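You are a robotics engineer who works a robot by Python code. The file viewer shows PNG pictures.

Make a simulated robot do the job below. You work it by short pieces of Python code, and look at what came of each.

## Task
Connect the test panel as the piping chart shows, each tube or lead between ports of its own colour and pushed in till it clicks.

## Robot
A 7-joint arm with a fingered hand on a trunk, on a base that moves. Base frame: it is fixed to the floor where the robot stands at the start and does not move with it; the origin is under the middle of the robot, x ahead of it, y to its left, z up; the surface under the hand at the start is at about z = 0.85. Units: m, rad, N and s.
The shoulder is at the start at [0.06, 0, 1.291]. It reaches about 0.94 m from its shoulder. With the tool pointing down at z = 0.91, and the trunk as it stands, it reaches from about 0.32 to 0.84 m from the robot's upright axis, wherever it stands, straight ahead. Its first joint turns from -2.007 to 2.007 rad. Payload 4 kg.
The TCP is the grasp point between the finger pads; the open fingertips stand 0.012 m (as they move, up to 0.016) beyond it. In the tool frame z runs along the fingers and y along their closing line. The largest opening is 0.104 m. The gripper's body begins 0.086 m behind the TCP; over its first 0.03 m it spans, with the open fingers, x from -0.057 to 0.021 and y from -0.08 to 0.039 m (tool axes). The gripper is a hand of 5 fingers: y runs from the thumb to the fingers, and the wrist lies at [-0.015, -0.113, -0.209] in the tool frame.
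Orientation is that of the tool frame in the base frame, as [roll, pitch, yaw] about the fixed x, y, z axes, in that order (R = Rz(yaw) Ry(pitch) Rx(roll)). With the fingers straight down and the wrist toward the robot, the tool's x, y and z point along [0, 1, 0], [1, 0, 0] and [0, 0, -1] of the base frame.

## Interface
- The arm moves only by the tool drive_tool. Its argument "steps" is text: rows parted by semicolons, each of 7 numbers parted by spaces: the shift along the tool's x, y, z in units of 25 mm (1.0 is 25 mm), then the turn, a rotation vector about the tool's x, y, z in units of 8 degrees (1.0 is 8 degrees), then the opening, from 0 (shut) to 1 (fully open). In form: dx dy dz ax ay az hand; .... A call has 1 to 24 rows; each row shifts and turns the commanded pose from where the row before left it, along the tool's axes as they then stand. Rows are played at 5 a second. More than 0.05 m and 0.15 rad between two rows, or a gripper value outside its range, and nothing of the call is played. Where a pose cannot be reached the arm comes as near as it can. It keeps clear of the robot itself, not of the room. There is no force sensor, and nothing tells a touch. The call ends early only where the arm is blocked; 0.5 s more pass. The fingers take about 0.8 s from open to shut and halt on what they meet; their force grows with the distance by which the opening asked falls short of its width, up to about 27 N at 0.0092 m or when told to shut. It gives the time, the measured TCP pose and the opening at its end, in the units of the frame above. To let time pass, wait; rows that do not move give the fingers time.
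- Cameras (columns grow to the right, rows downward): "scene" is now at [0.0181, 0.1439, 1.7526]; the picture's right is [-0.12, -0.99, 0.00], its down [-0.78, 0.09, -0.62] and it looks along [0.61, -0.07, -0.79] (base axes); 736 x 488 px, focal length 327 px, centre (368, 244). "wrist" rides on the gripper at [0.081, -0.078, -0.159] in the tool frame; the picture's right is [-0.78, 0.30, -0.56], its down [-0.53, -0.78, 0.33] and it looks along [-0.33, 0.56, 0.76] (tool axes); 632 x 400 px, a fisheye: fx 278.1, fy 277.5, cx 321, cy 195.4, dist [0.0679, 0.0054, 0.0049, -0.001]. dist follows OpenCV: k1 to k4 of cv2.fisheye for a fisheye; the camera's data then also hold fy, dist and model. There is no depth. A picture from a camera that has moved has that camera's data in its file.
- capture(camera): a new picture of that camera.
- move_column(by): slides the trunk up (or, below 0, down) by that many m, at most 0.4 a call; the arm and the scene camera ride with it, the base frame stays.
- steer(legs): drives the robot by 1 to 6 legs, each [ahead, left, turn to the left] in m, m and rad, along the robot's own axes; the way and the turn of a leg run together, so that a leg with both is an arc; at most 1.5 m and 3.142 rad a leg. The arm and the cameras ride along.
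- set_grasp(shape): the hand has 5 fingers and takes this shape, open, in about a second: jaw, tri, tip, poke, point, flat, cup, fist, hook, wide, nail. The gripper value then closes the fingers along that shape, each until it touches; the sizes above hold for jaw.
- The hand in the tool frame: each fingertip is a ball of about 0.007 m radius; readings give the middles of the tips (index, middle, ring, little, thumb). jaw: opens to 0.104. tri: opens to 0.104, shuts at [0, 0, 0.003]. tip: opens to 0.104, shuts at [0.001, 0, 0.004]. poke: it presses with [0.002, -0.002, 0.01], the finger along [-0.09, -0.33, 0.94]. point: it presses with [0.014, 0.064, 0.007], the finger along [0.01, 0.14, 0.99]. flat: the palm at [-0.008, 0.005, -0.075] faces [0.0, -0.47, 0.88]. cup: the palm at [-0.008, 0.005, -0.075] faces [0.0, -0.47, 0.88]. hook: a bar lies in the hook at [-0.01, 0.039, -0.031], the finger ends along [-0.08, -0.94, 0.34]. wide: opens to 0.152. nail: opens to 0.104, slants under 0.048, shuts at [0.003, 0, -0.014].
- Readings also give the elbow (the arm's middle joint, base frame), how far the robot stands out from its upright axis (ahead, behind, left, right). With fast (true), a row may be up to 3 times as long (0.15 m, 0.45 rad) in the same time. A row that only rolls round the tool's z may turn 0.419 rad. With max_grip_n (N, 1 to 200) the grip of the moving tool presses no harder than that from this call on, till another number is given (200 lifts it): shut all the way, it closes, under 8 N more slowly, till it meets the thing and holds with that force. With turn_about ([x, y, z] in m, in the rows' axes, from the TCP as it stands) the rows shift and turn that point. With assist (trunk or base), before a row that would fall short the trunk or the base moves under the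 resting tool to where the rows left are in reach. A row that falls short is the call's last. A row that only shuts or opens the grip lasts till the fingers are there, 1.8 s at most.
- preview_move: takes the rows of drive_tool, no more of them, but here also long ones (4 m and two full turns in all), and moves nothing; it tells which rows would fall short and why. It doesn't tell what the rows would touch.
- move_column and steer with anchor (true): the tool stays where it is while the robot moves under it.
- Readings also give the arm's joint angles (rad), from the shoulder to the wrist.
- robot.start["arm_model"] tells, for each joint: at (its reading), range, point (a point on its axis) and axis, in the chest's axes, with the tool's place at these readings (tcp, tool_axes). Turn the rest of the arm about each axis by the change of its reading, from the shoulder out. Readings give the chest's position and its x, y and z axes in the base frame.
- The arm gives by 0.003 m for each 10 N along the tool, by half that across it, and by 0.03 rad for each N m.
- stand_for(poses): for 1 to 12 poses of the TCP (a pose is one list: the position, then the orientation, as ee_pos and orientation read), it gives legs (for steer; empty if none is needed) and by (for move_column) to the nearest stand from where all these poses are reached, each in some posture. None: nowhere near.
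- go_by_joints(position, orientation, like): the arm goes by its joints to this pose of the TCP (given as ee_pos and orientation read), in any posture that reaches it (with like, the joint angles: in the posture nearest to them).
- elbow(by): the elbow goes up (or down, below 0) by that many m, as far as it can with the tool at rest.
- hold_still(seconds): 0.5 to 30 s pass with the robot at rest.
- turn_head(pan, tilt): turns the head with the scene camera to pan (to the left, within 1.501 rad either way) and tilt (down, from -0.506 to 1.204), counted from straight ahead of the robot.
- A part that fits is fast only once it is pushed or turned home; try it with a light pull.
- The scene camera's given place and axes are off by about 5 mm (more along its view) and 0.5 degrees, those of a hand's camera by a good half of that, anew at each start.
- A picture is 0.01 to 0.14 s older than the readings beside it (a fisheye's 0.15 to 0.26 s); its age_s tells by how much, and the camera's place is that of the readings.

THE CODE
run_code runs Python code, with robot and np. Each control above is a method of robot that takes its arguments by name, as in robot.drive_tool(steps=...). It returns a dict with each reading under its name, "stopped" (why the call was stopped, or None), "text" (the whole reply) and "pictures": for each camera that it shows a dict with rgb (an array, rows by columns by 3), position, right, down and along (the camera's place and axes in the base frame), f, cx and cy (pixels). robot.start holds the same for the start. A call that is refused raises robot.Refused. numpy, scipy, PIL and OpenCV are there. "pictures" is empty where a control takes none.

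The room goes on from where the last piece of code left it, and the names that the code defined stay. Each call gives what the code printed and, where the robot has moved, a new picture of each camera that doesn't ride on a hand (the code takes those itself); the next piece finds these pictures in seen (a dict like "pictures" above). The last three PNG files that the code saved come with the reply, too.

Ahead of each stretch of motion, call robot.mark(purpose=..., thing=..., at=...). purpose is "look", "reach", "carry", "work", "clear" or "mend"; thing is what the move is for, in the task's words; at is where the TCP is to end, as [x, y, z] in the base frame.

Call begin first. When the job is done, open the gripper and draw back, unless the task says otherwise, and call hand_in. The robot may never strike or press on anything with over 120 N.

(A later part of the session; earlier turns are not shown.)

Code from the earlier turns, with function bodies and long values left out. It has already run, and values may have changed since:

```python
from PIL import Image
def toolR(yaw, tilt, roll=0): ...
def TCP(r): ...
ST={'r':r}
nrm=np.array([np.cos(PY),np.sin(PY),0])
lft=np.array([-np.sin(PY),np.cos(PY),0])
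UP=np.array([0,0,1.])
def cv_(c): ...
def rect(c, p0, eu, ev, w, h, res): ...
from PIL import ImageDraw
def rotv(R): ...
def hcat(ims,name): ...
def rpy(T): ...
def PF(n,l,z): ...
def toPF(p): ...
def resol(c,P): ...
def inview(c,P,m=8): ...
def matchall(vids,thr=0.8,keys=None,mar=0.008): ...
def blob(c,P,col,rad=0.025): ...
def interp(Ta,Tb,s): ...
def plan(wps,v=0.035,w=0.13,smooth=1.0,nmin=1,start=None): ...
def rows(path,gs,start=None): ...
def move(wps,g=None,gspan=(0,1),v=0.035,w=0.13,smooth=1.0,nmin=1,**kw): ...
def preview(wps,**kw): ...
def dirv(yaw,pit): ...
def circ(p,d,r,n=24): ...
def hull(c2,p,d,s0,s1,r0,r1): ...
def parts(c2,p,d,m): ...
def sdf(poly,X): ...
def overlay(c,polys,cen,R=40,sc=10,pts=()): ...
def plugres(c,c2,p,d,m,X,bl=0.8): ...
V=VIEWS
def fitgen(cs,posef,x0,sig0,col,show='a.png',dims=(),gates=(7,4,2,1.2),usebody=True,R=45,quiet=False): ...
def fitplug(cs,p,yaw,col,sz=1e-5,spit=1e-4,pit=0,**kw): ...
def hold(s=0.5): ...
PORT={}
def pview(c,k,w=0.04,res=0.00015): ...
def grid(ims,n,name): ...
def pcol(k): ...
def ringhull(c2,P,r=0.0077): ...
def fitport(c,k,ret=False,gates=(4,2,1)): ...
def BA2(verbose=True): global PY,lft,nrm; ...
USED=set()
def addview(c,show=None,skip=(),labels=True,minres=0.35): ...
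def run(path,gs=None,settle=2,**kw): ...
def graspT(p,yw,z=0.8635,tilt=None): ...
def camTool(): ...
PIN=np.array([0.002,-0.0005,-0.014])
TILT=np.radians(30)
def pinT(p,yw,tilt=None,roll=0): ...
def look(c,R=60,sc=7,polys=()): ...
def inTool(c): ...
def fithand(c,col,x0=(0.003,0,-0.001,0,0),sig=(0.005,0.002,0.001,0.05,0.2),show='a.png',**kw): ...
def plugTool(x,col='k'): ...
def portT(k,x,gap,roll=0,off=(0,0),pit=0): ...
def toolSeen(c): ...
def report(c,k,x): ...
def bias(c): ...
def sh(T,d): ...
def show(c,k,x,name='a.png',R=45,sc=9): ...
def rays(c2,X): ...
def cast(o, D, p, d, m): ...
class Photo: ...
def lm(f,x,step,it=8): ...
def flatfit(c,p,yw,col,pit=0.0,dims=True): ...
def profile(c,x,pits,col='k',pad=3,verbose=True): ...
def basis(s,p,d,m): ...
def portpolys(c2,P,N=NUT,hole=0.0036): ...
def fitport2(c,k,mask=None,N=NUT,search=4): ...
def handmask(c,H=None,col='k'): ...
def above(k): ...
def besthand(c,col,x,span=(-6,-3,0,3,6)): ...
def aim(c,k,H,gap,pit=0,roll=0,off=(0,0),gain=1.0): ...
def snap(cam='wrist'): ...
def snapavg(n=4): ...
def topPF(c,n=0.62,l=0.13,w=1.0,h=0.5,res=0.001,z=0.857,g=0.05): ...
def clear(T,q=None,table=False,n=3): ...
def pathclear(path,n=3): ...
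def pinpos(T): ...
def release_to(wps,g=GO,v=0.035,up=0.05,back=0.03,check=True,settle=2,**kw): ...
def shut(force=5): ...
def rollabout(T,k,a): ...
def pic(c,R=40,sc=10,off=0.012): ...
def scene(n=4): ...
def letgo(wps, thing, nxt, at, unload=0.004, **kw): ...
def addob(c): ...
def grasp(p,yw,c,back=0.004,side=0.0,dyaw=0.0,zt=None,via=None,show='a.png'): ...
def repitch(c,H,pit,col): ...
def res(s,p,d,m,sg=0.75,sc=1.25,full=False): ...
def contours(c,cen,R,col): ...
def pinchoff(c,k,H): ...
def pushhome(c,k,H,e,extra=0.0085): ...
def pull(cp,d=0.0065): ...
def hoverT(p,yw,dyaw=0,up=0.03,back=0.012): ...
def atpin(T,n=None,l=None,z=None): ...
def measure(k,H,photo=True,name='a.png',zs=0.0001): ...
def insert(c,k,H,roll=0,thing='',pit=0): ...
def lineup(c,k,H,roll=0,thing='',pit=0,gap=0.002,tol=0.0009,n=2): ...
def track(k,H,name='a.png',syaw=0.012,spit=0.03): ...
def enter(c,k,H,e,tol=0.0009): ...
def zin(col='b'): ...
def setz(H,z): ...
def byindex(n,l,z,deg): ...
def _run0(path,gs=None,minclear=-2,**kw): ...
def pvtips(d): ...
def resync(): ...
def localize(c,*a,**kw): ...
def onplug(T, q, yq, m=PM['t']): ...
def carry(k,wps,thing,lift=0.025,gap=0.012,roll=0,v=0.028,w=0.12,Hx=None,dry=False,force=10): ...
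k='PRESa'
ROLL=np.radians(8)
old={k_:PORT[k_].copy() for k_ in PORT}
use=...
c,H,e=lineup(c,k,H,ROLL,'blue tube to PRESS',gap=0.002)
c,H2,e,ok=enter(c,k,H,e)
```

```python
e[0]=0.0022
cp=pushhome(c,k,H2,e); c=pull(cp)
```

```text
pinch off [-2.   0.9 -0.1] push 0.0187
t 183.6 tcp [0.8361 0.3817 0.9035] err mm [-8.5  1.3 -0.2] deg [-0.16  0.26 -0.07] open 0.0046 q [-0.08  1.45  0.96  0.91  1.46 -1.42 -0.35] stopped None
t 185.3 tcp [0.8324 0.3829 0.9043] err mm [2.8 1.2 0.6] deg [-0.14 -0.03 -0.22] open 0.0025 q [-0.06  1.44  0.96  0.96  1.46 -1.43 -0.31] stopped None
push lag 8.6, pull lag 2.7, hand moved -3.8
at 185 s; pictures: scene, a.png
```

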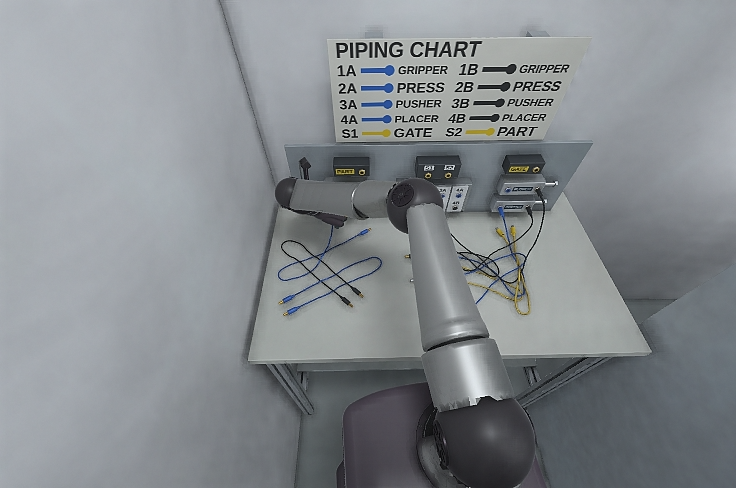

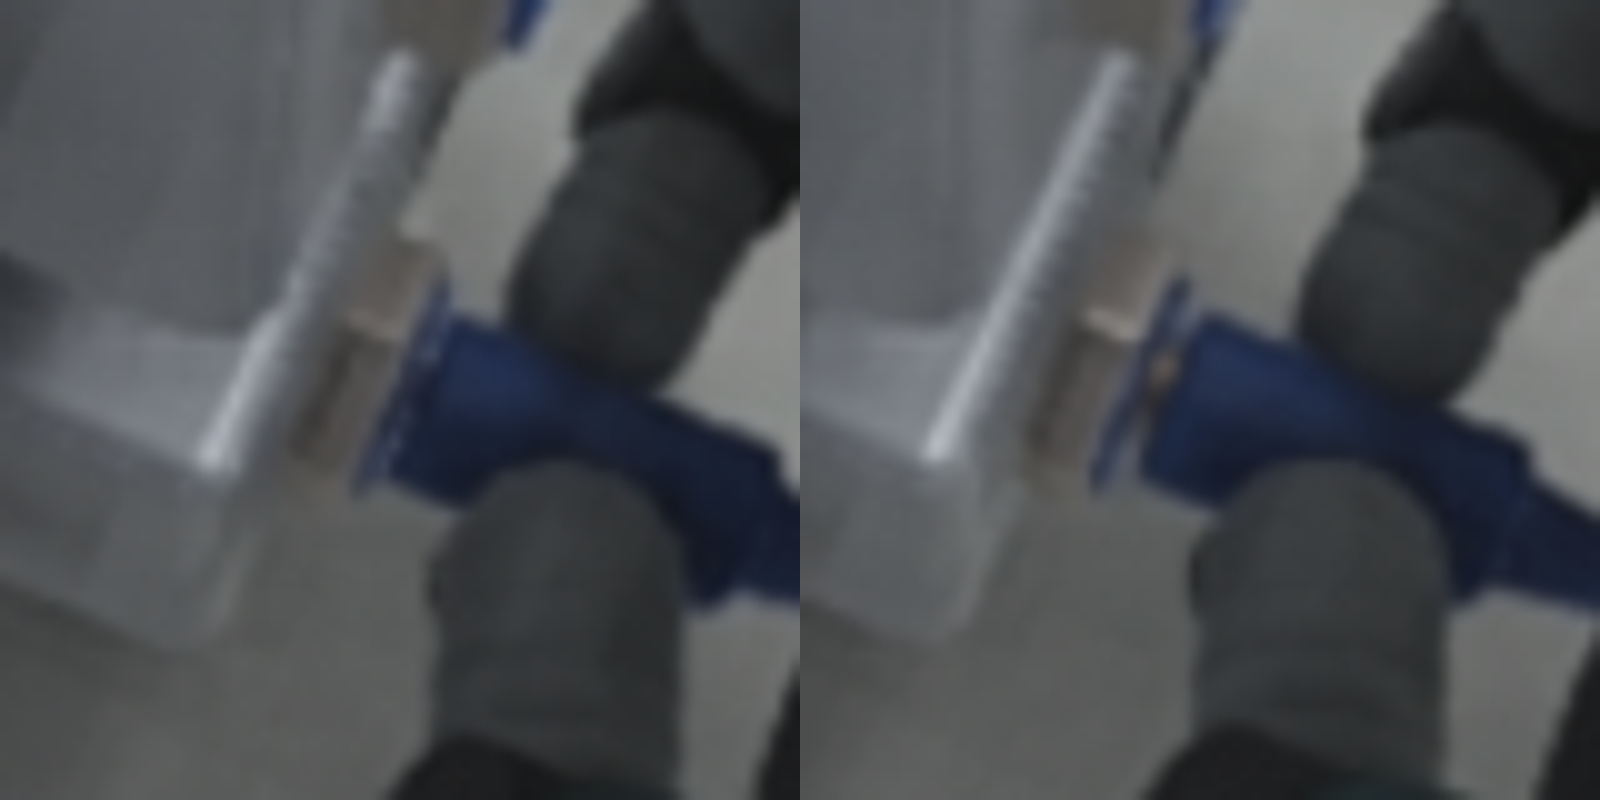

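```python
def gapprof(c,k,r=0.0):
    # straighten the picture along the port's axis
    c2=cv_(c);v=c2['position']-PORT[k];s=np.cross(nrm,v);s/=np.linalg.norm(s)
    return Image.fromarray(rect(c2,PORT[k]-0.008*nrm,-nrm,s,0.04,0.024,0.00005))
ims=[]
for cc__ in (cp,c):
    localize(cc__,H2,'b',only=[k]);ims.append(gapprof(cc__,k))
    print((np.array(cc__['r']['fingertips'])[[0,4]]-PIN)@toolR(0,TILT).T*1000)
hcat(ims,'a.png')
```

```text
loc [ 2.8 -1.9  0.5  1.   5.2 -1.7] {'PRESa': [0.2, -0.1]}
[[ 1.4026 -9.7    -0.2294]
 [-2.0124 11.      0.6856]]
loc [ 0.1  0.2 -0.5 -0.8  2.4 -0.6] {'PRESa': [0.0, 0.0]}
[[ 2.5454 -8.2    -0.6088]
 [ 0.616  11.1     0.933 ]]
at 185 s; pictures: a.png
```

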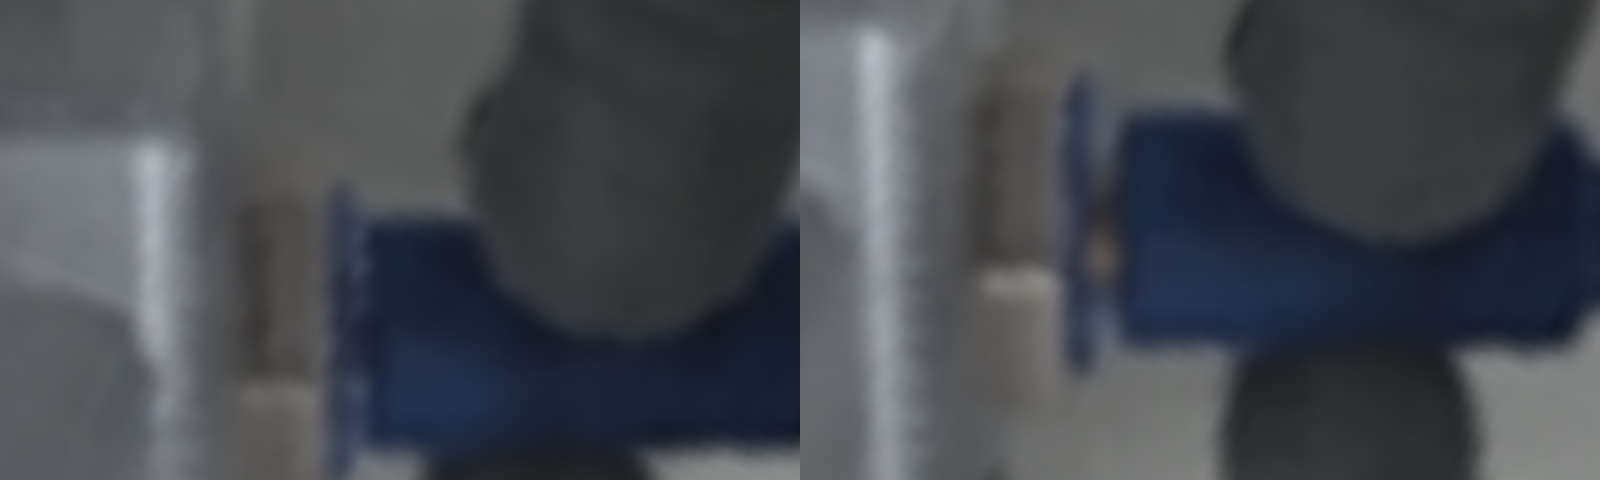

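```python
def gapprof(c,k,res=0.00005):
    c2=cv_(c);v=c2['position']-PORT[k];s=np.cross(v,nrm);s/=np.linalg.norm(s)
    return Image.fromarray(rect(c,PORT[k]-0.003*nrm,-nrm,s,0.02,0.024,res))
L=[]
for v in V:
    if v['cam']!='wrist' or 'cmd' not in v:continue
    q=pinpos(TCP(v['r']))
    for k_ in list(USED)+[k]:
        if np.linalg.norm(q-PORT[k_]+0.013*nrm)<0.0075 and v['r']['opening']<0.008:L.append((v['id'],k_,round(float((TCP(v['r'])[:3,3]-v['cmd'][:3,3])@nrm*1000),1)))
print(L)
ims=[]
for i,k_,lag in L:
    im=gapprof(V[i],k_);ImageDraw.Draw(im).text((5,5),'%s %s'%(k_,lag),fill=(255,255,0));ims.append(im)
W_=Image.new('RGB',(1600,480*((len(ims)+3)//4)))
for i,im in enumerate(ims):W_.paste(im,(400*(i%4),480*(i//4)))
W_.save('a.png')
```

```text
[(25, '1B', -1.2), (26, '1B', -2.5), (27, '1B', -3.8), (28, '1B', 2.5), (35, 'GRIPb', -4.6), (36, 'GRIPb', -6.4), (37, 'GRIPb', 2.4), (38, 'GRIPb', 4.8), (45, 'GRIPa', -7.6), (58, '3B', -5.4), (59, '3B', 3.4), (66, 'PUSHb', -6.2), (67, 'PUSHb', 2.7), (84, '2B', -7.0), (85, '2B', 3.5), (93, 'PRESa', -8.6), (94, 'PRESa', 2.7)]
at 185 s; pictures: none, as the robot has not moved
```

```python
sel=[(27,'1B'),(36,'GRIPb'),(58,'3B'),(84,'2B'),(93,'PRESa'),(28,'1B'),(38,'GRIPb'),(59,'3B'),(85,'2B'),(94,'PRESa')]
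W_=Image.new('RGB',(1430,686))
for j,(i,k_) in enumerate(sel):
    im=gapprof(V[i],k_,0.00007);ImageDraw.Draw(im).text((5,5),'%s %d'%(k_,i),fill=(255,255,0));W_.paste(im,(286*(j%5),343*(j//5)))
W_.save('b.png')
```

```text
at 185 s; pictures: b.png
```

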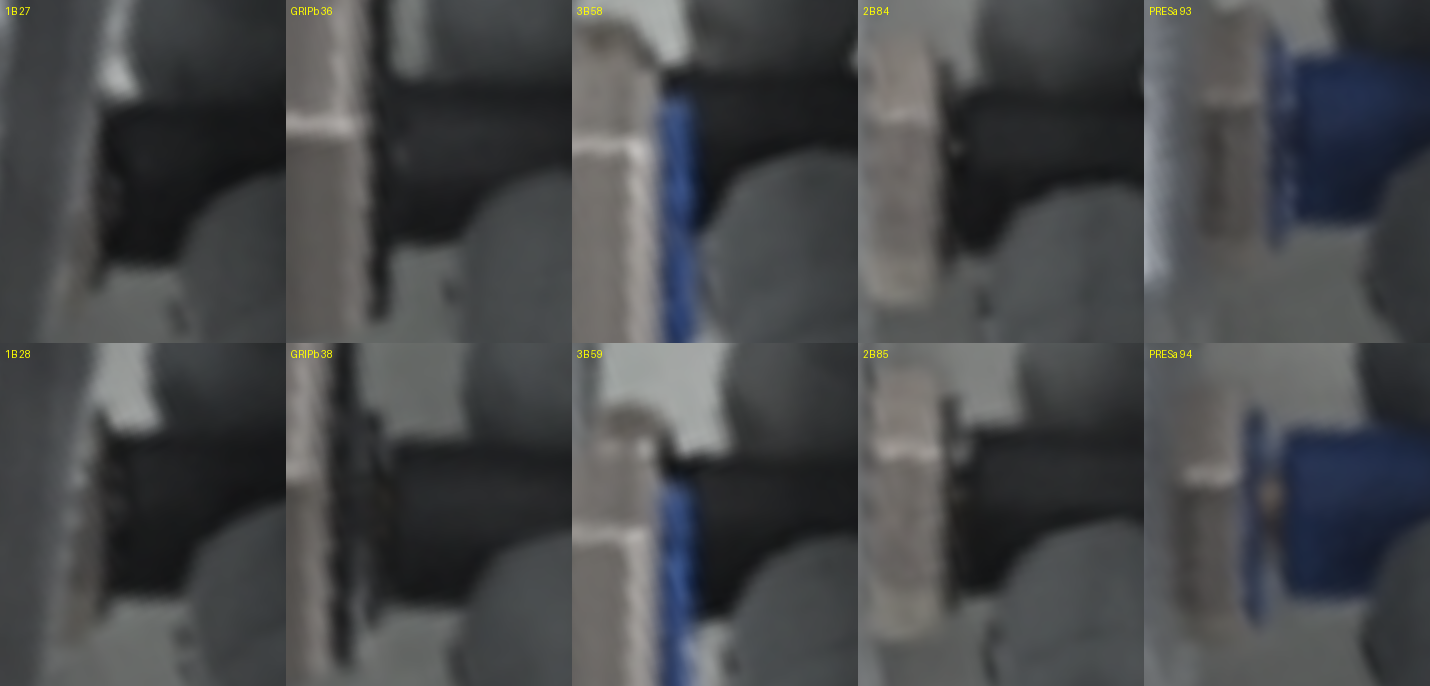

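```python
c_prev=c
move([sh(ST['cmd'],-0.0025*nrm)],v=0.005);c=snapavg();localize(c,H2,'b',only=[k])
print('lag',(TCP(ST['r'])[:3,3]-ST['cmd'][:3,3])@nrm*1e3)
hcat([gapprof(cp,k),gapprof(c_prev,k),gapprof(c,k)],'a.png')
```

```text
t 186.0 tcp [0.8311 0.3818 0.9041] err mm [ 4.  -0.2  0.4] deg [-0.14 -0.03 -0.22] open 0.0021 q [-0.06  1.43  0.96  0.97  1.46 -1.43 -0.3 ] stopped None
loc [ 0.1 -0.3  0.8 -1.6  2.5  0.6] {'PRESa': [0.0, 0.0]}
lag 4.009897602765689
at 186 s; pictures: scene, a.png
```

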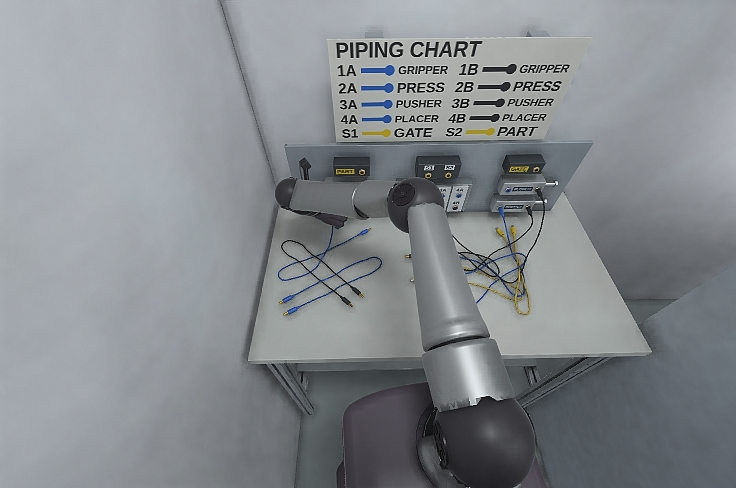

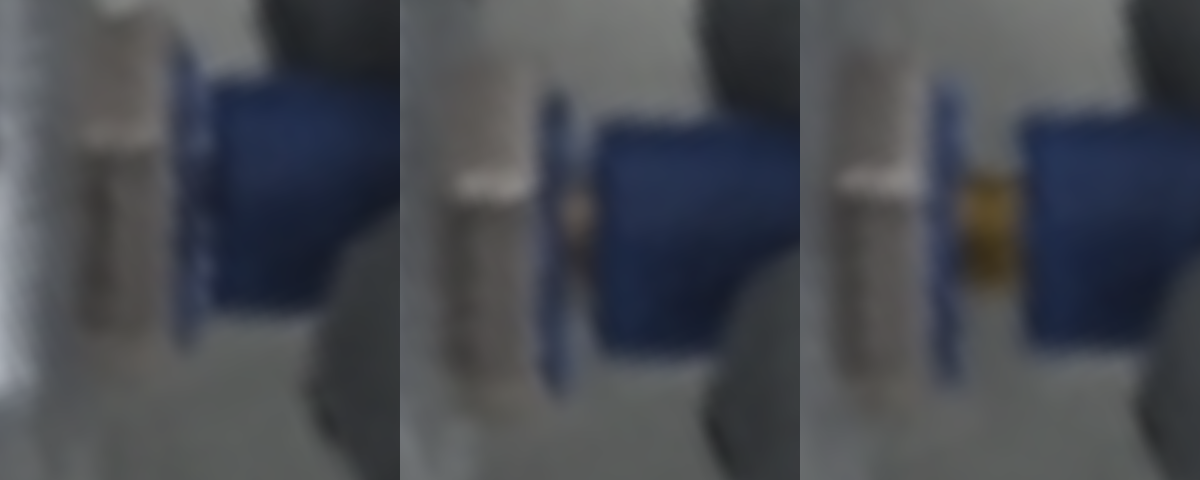

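```python
robot.mark(purpose='mend',thing='blue tube to PRESS',at=sh(ST['cmd'],0.014*nrm)[:3,3].tolist())
T00=ST['cmd'].copy();seq=[c]
def step(d):
    move([sh(ST['cmd'],d*nrm)],v=0.005);c=snapavg();localize(c,H2,'b',only=[k],verbose=False);seq.append(c)
    print('cmd',round((ST['cmd'][:3,3]-T00[:3,3])@nrm*1e3,1),'seen-cmd',np.round(toPF(toolSeen(c)[:3,3]-ST['cmd'][:3,3])*1e3,1));return c
print('seen-cmd',np.round(toPF(toolSeen(c)[:3,3]-ST['cmd'][:3,3])*1e3,1))
for d in (0.004,0.003,0.003):c=step(d)
hcat([gapprof(v,k) for v in seq],'a.png')
```

```text
seen-cmd [2.8 0.6 0.9]
t 186.7 tcp [0.8313 0.3818 0.904 ] err mm [0.2 0.2 0.3] deg [-0.12  0.08 -0.11] open 0.0021 q [-0.06  1.44  0.96  0.96  1.46 -1.43 -0.31] stopped None
cmd 4.0 seen-cmd [-1.4  0.4  0.3]
t 187.9 tcp [0.8312 0.3829 0.9029] err mm [-2.9  1.5 -0.8] deg [-0.17  0.15 -0.07] open 0.002 q [-0.07  1.44  0.96  0.95  1.46 -1.43 -0.32] stopped None
cmd 7.0 seen-cmd [-3.5  1.2 -0.6]
t 188.5 tcp [0.8314 0.3819 0.903 ] err mm [-5.7  0.8 -0.7] deg [-0.06  0.25 -0.2 ] open 0.0021 q [-0.07  1.44  0.96  0.94  1.46 -1.43 -0.33] stopped None
cmd 10.0 seen-cmd [-5.9  1.5 -0.8]
at 189 s; pictures: scene, a.png
```

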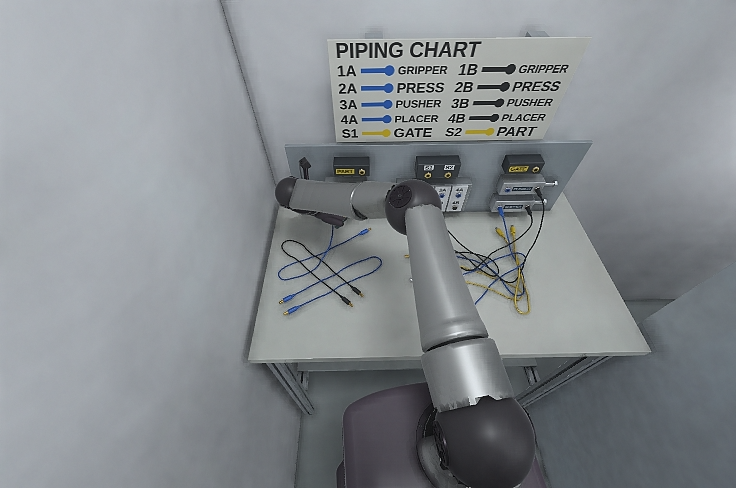

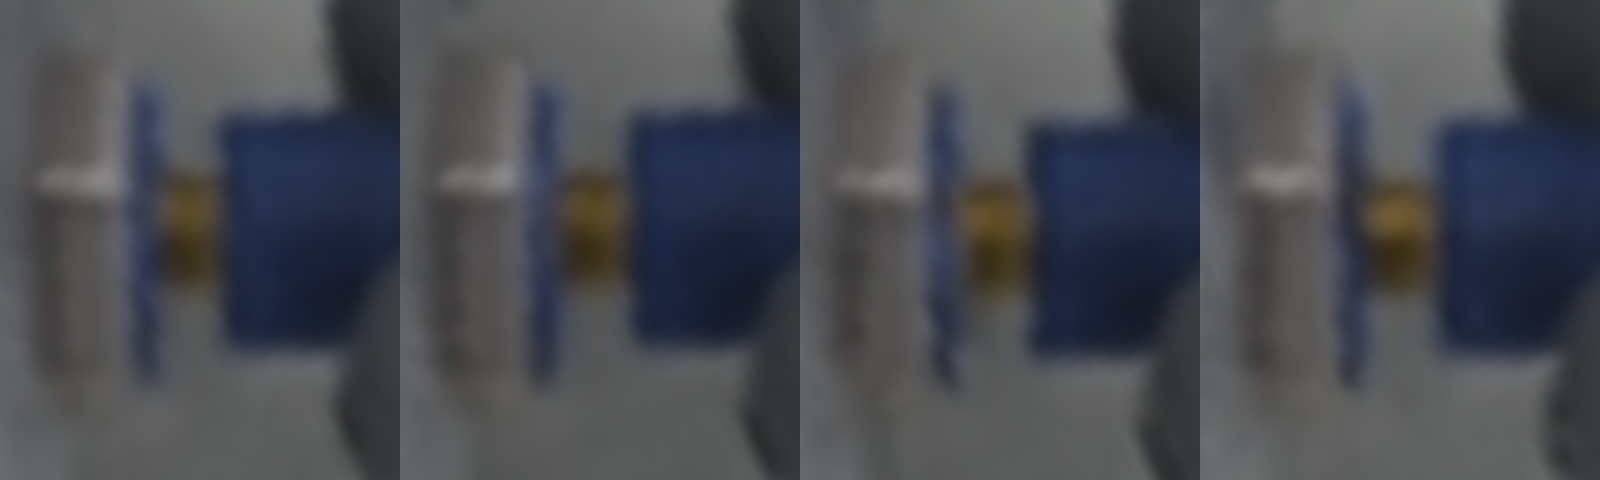

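```python
for d in (0.002,0.002):c=step(d)
hcat([gapprof(v,k) for v in seq[-3:]],'a.png');Image.fromarray(c['rgb']).resize((1264,800),Image.LANCZOS).save('b.png')
```

```text
t 189.2 tcp [0.8335 0.3828 0.9029] err mm [-5.5  1.9 -0.8] deg [-0.06  0.25 -0.2 ] open 0.0027 q [-0.07  1.45  0.96  0.93  1.46 -1.43 -0.34] stopped None
cmd 12.0 seen-cmd [-7.4  1.4 -1.2]
t 189.9 tcp [0.8348 0.382  0.903 ] err mm [-6.2  1.2 -0.7] deg [-0.06  0.25 -0.31] open 0.0027 q [-0.08  1.45  0.96  0.92  1.46 -1.43 -0.34] stopped None
cmd 14.0 seen-cmd [-8.4  1.4 -1.2]
at 190 s; pictures: scene, a.png, b.png
```

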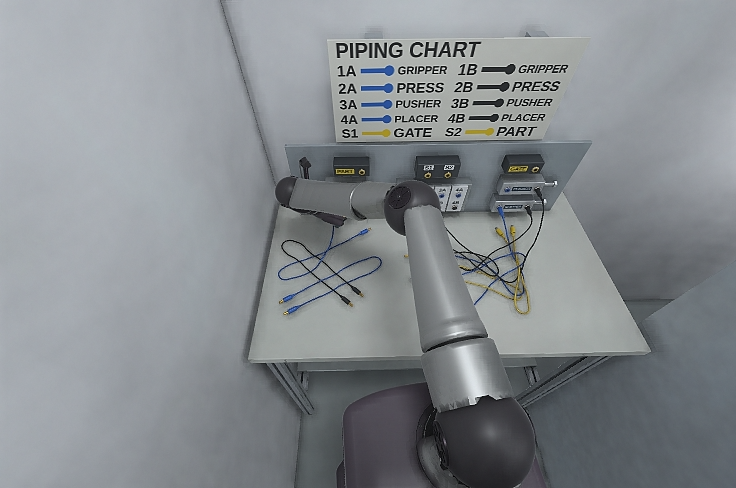

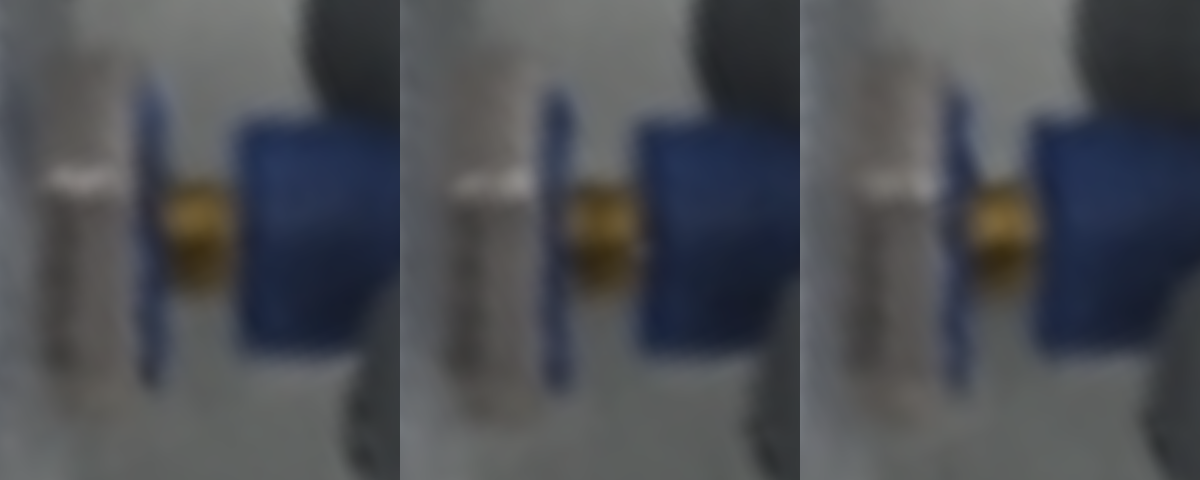

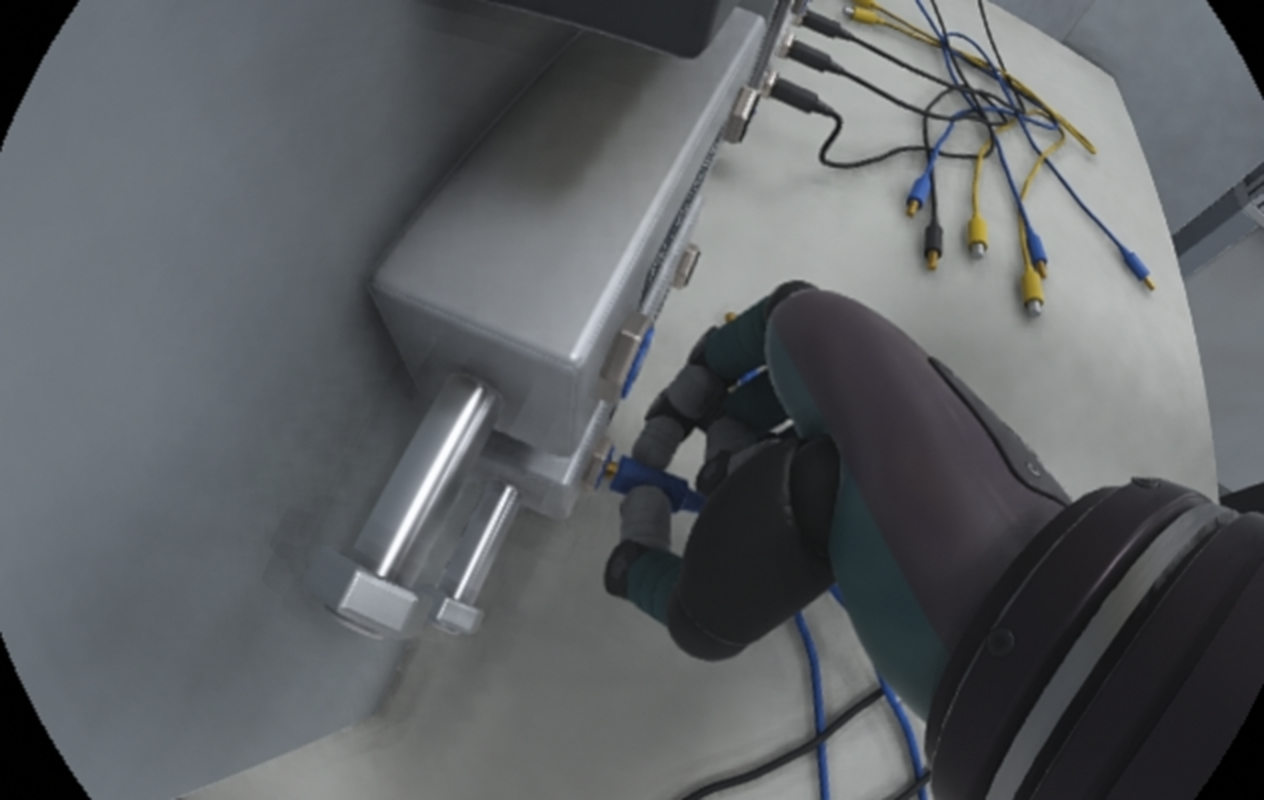

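```python
def gp(c,k,res=0.00007):
    im=gapprof(c,k,res);ImageDraw.Draw(im).text((5,5),'%s %d %.0f'%(k,c['id'],(c['position']-PORT[k])@nrm*1000),fill=(255,255,0));return im
def sheet(ims,name='b.png',nc=5):
    w,h=ims[0].size;W_=Image.new('RGB',(w*nc,h*((len(ims)+nc-1)//nc)))
    for j,im in enumerate(ims):W_.paste(im,(w*(j%nc),h*(j//nc)))
    W_.save(name)
L=[]
for k_ in ('1B','2B','3B','GRIPa','GRIPb','PUSHb'):
    cand=[(abs((v['position']-PORT[k_])@nrm+0.002)*6+np.linalg.norm(v['position']-PORT[k_]),v['id']) for v in V if v['cam']=='wrist' and inview(v,PORT[k_],8) and v['id']>{'1B':70,'2B':85,'3B':60,'GRIPa':46,'GRIPb':39,'PUSHb':68}[k_]]
    print(k_,[(round(a,3),i) for a,i in sorted(cand)[:5]])
    L+=[(i,k_) for a,i in sorted(cand)[:2]]
sheet([gp(V[i],k_) for i,k_ in L][:10])
```

```text
1B [(np.float64(0.178), 85), (np.float64(0.201), 84), (np.float64(0.217), 83), (np.float64(0.233), 82), (np.float64(0.253), 80)]
2B [(np.float64(0.376), 93), (np.float64(0.386), 100), (np.float64(0.386), 87), (np.float64(0.387), 88), (np.float64(0.399), 99)]
3B [(np.float64(0.217), 85), (np.float64(0.241), 84), (np.float64(0.252), 83), (np.float64(0.269), 82), (np.float64(0.289), 80)]
GRIPa [(np.float64(0.26), 67), (np.float64(0.284), 66), (np.float64(0.287), 65), (np.float64(0.332), 64), (np.float64(0.347), 52)]
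GRIPb [(np.float64(0.254), 46), (np.float64(0.27), 44), (np.float64(0.272), 67), (np.float64(0.279), 45), (np.float64(0.297), 66)]
PUSHb []
at 190 s; pictures: b.png
```

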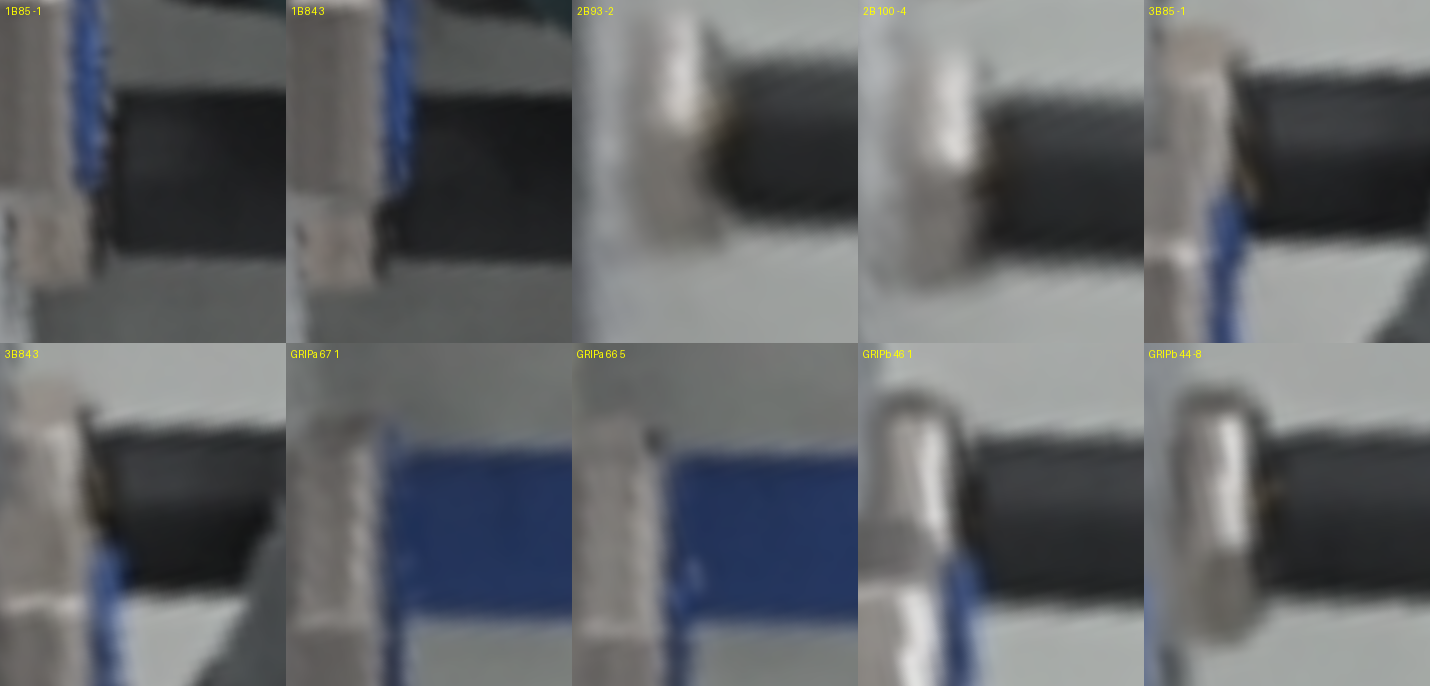

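```python
def step(d,lat=np.zeros(3),**kw):
    move([sh(ST['cmd'],d*nrm+lat)],v=0.005,**kw);c=snapavg();localize(c,H2,pcol(k),only=[k],verbose=False);seq.append(c)
    print('cmd',round((ST['cmd'][:3,3]-T00[:3,3])@nrm*1e3,1),'seen-cmd',np.round(toPF(toolSeen(c)[:3,3]-ST['cmd'][:3,3])*1e3,1),np.round((np.array(c['r']['fingertips'])[[0,4]]-PIN)@toolR(0,TILT).T*1000,1).tolist());return c
c=step(-0.003,max_grip_n=10)
hcat([gapprof(v,k) for v in seq[-2:]],'a.png');hcat([pic(v) for v in seq[-2:]],'b.png')
```

```text
t 191.0 tcp [0.8363 0.3807 0.9031] err mm [-1.7 -0.3 -0.6] deg [-0.01  0.13 -0.17] open 0.0045 q [-0.07  1.44  0.96  0.93  1.46 -1.42 -0.34] stopped None
cmd 11.0 seen-cmd [-4.3  1.1 -0.1] [[4.3, -10.4, 0.0], [-2.8, 11.3, -0.5]]
at 191 s; pictures: scene, a.png, b.png
```

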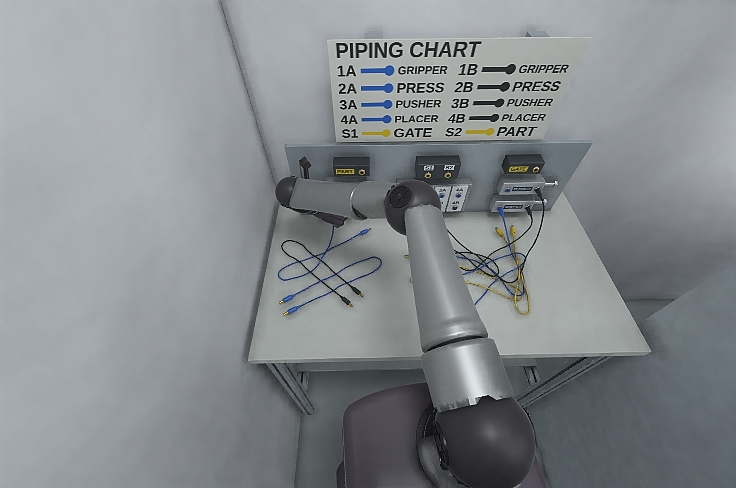

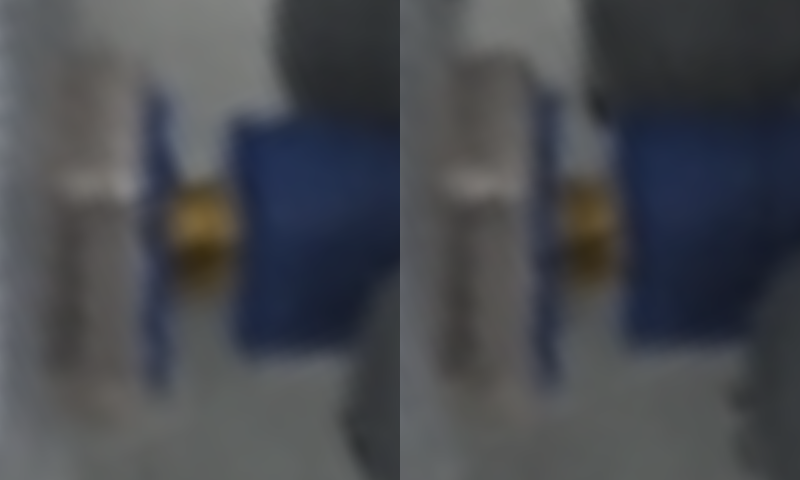

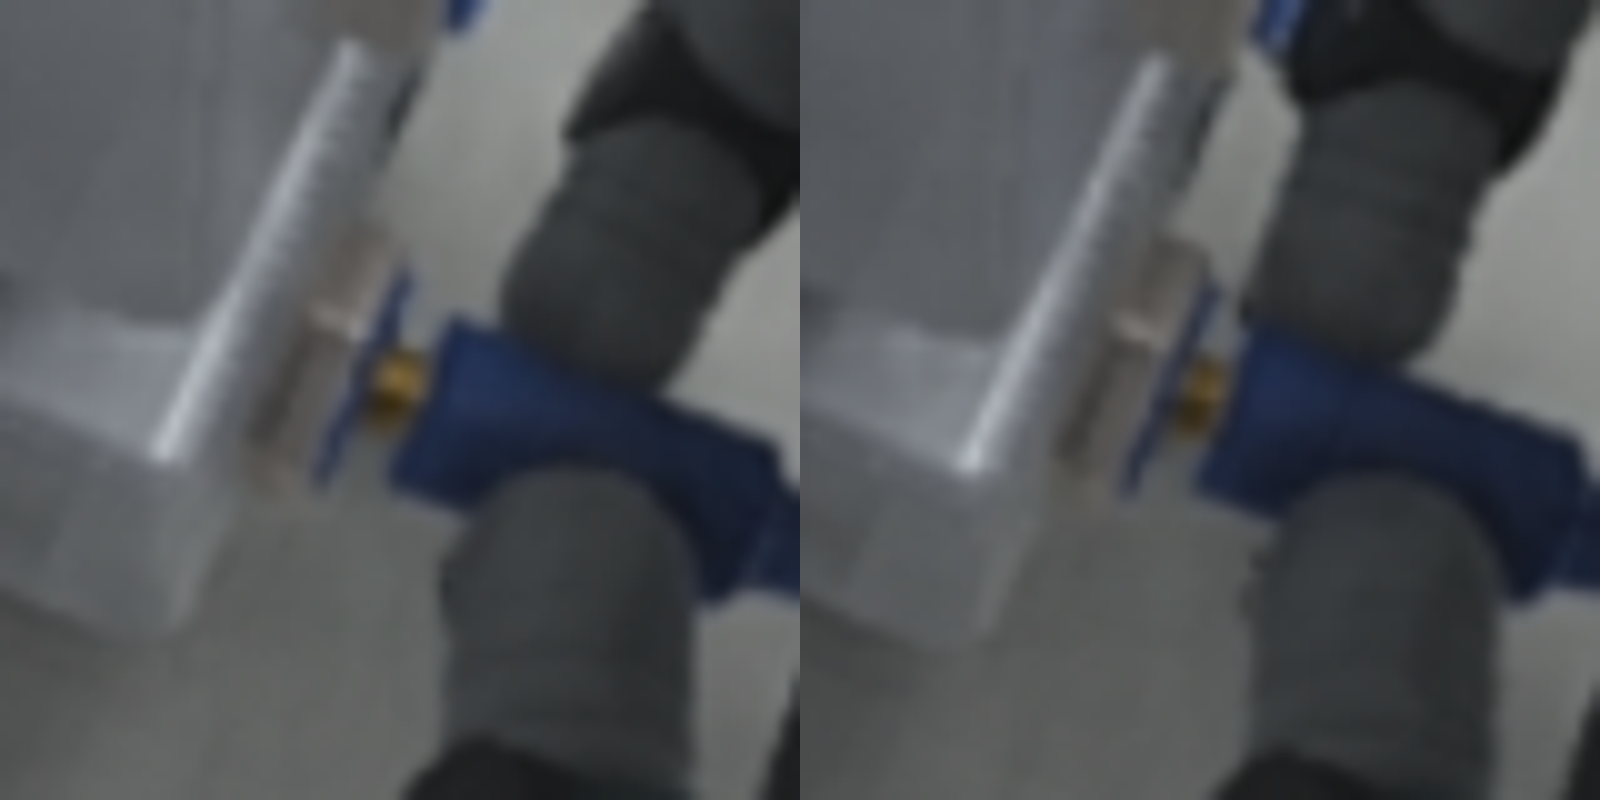

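```python
Hn=np.array([0.0035,0.001,-0.0012,np.radians(5),np.radians(5)])
bias=PF(-0.001,0.0011,-0.0008)
Tn_=sh(portT(k,Hn,-0.0093,roll=ROLL),-bias);print(clear(Tn_),toPF(Tn_[:3,3]-ST['cmd'][:3,3])*1e3,np.degrees(rotv(Tn_[:3,:3]@ST['cmd'][:3,:3].T)))
path=[sh(ST['cmd'],-0.002*nrm)]*2;path+=plan([Tn_],v=0.004,w=0.07,start=path[-1])
run(path,[0.1,0.18]+[0.19]*(len(path)-2));c=snapavg();localize(c,Hn,'b',only=[k]);seq.append(c)
print('seen-cmd',np.round(toPF(toolSeen(c)[:3,3]-ST['cmd'][:3,3])*1e3,1))
x=fithand(c,'b',x0=Hn,sig=(0.005,0.003,0.0001,0.2,0.003),show=None,gates=(6,3,2,1.2));report(c,k,x)
hcat([gapprof(v,k) for v in seq[-2:]],'a.png');hcat([pic(v) for v in seq[-2:]],'b.png')
```

```text
[(16, 'PRES', 'tIP'), (26, 'PLAC', 'tMCP'), (30, 'rodL', 'tIP')] [-6.4097  0.3595 -0.1429] [-0.7287  0.3939 -8.0725]
t 193.0 tcp [0.8297 0.3835 0.9043] err mm [-2.   1.6  0.7] deg [-0.1  -0.06  0.07] open 0.0198 q [-0.13  1.47  0.96  0.83  1.5  -1.52 -0.27] stopped None
loc [-0.3 -0.3  0.6  1.4  0.   0.1] {'PRESa': [-0.0, -0.0]}
seen-cmd [-1.8  1.2  1.3]
in hand mm [ 3.6  1.  -1.2] yaw,pitch [6.1 5. ] sd [0.1 0.1 0.1] [0.5 0.2] tip [27.3  3.5  0.9] [(13, 166)] tips [[1.7, -18.2, -1.1], [0.9, 17.8, 1.3]]
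tip rel. port (n,l,z) mm [8.6 0.6 2.2] dir yaw,pitch [1.2 0.3] seen-cmd [-1.8  1.2  1.3] [-0.11 -0.11  0.09]
at 193 s; pictures: scene, a.png, b.png
```

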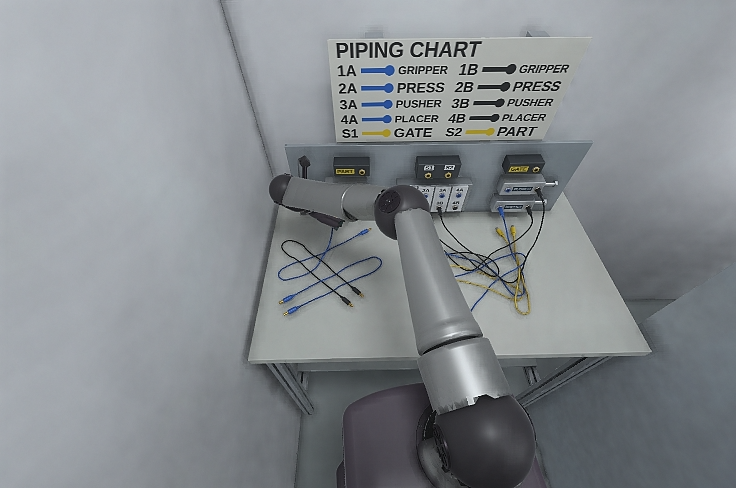

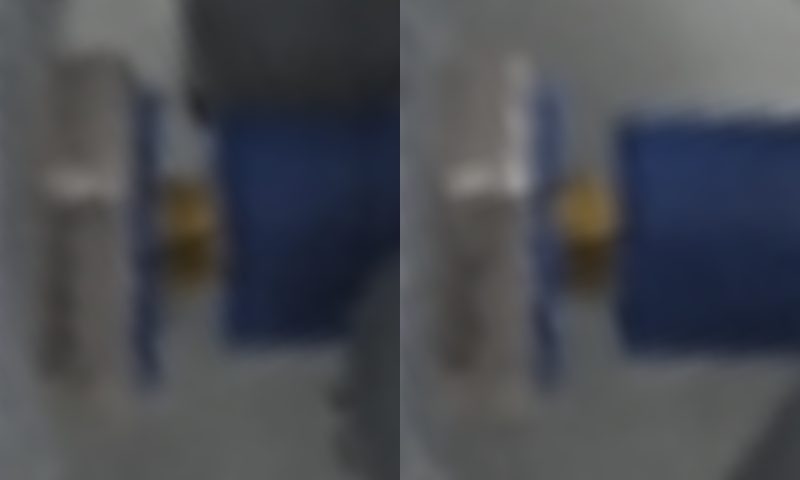

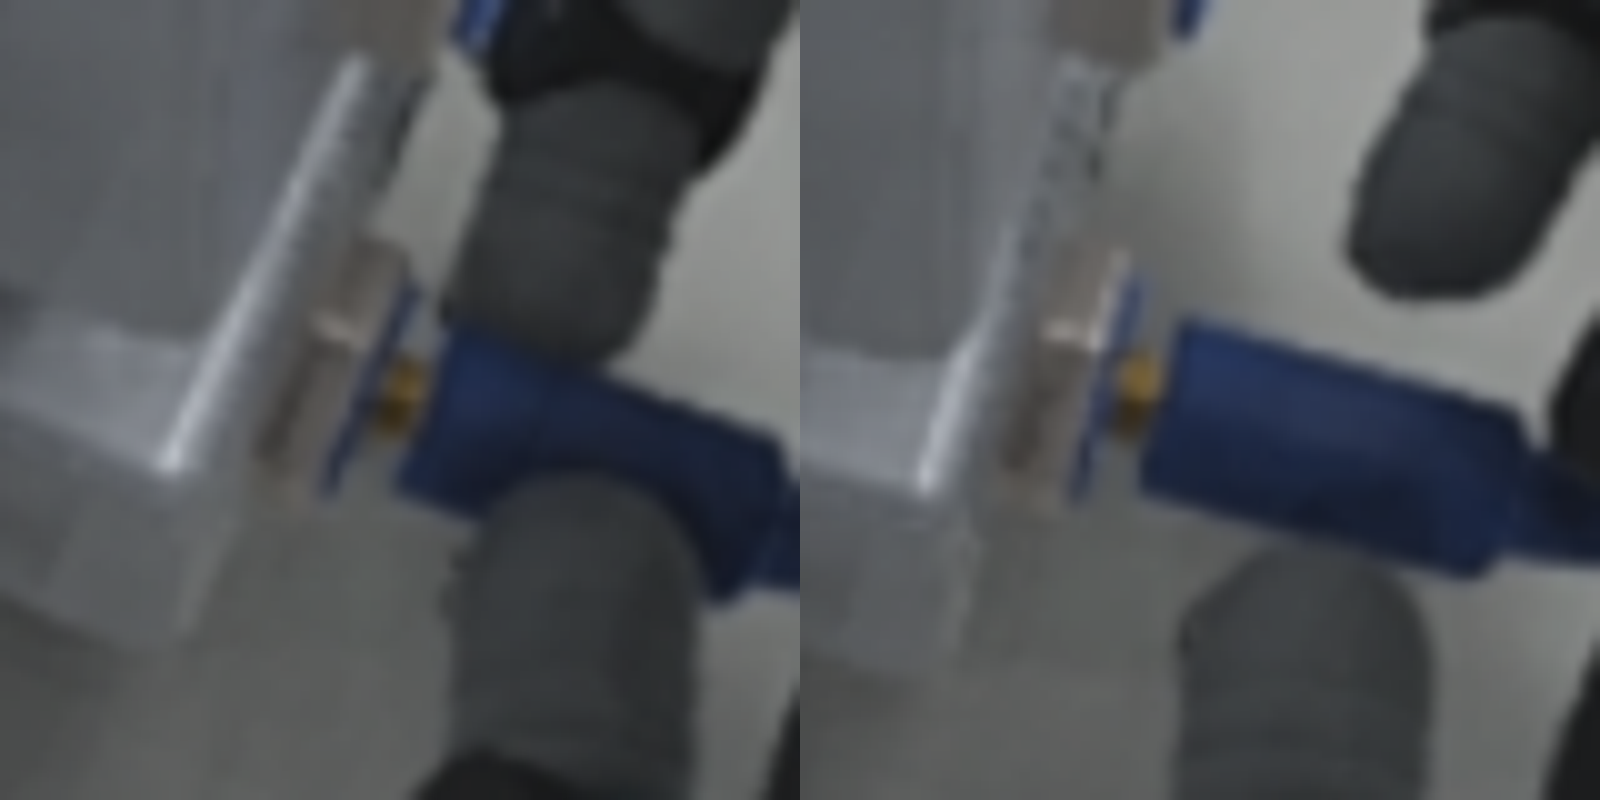

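```python
run([sh(ST['cmd'],-0.002*UP-0.0004*lft)],settle=0);shut(14)
c=snapavg();localize(c,Hn,'b',only=[k]);seq=[c];T00=ST['cmd'].copy();print('seen-cmd',np.round(toPF(toolSeen(c)[:3,3]-ST['cmd'][:3,3])*1e3,1))
for d in (0.003,0.002,0.002):c=step(d)
hcat([gapprof(v,k) for v in seq[-4:]],'a.png');hcat([pic(v) for v in (seq[0],seq[-1])],'b.png')
```

```text
t 193.6 tcp [0.8292 0.3825 0.9024] err mm [-2.5  1.   0.8] deg [ 0.   -0.08  0.18] open 0.0198 q [-0.12  1.47  0.96  0.84  1.5  -1.51 -0.27] stopped None
t 194.8 tcp [0.8291 0.3828 0.9028] err mm [-2.6  1.3  1.2] deg [ 0.   -0.08  0.18] open 0.0068 q [-0.12  1.47  0.96  0.84  1.5  -1.51 -0.27] stopped None
[0.0033, 0.0076, -0.0141] [0.0034, -0.0136, -0.0148]
loc [ 0.2 -0.2 -0.  -0.6 -1.  -1.2] {'PRESa': [-0.0, -0.0]}
seen-cmd [-1.8  0.7  1.2]
t 195.7 tcp [0.8306 0.3839 0.9019] err mm [-4.   2.6  0.3] deg [ 0.   -0.08  0.18] open 0.0052 q [-0.13  1.48  0.96  0.82  1.5  -1.51 -0.28] stopped None
cmd 3.0 seen-cmd [-4.7  3.6  0.3] [[1.1, -8.1, 0.7], [-0.5, 13.2, 0.6]]
t 196.4 tcp [0.831  0.3841 0.9019] err mm [-5.6  3.   0.3] deg [-0.1  -0.06  0.13] open 0.0052 q [-0.13  1.48  0.96  0.82  1.5  -1.51 -0.28] stopped None
cmd 5.0 seen-cmd [-6.4  3.7  0.3] [[1.1, -8.1, 0.7], [-0.5, 13.2, 0.6]]
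t 197.1 tcp [0.8321 0.3826 0.9018] err mm [-6.5  1.7  0.2] deg [-0.07  0.05  0.25] open 0.0052 q [-0.13  1.48  0.96  0.81  1.5  -1.51 -0.29] stopped None
cmd 7.0 seen-cmd [-6.8  1.4  0.5] [[1.1, -8.1, 0.7], [-0.7, 12.2, 1.9]]
at 197 s; pictures: scene, a.png, b.png
```

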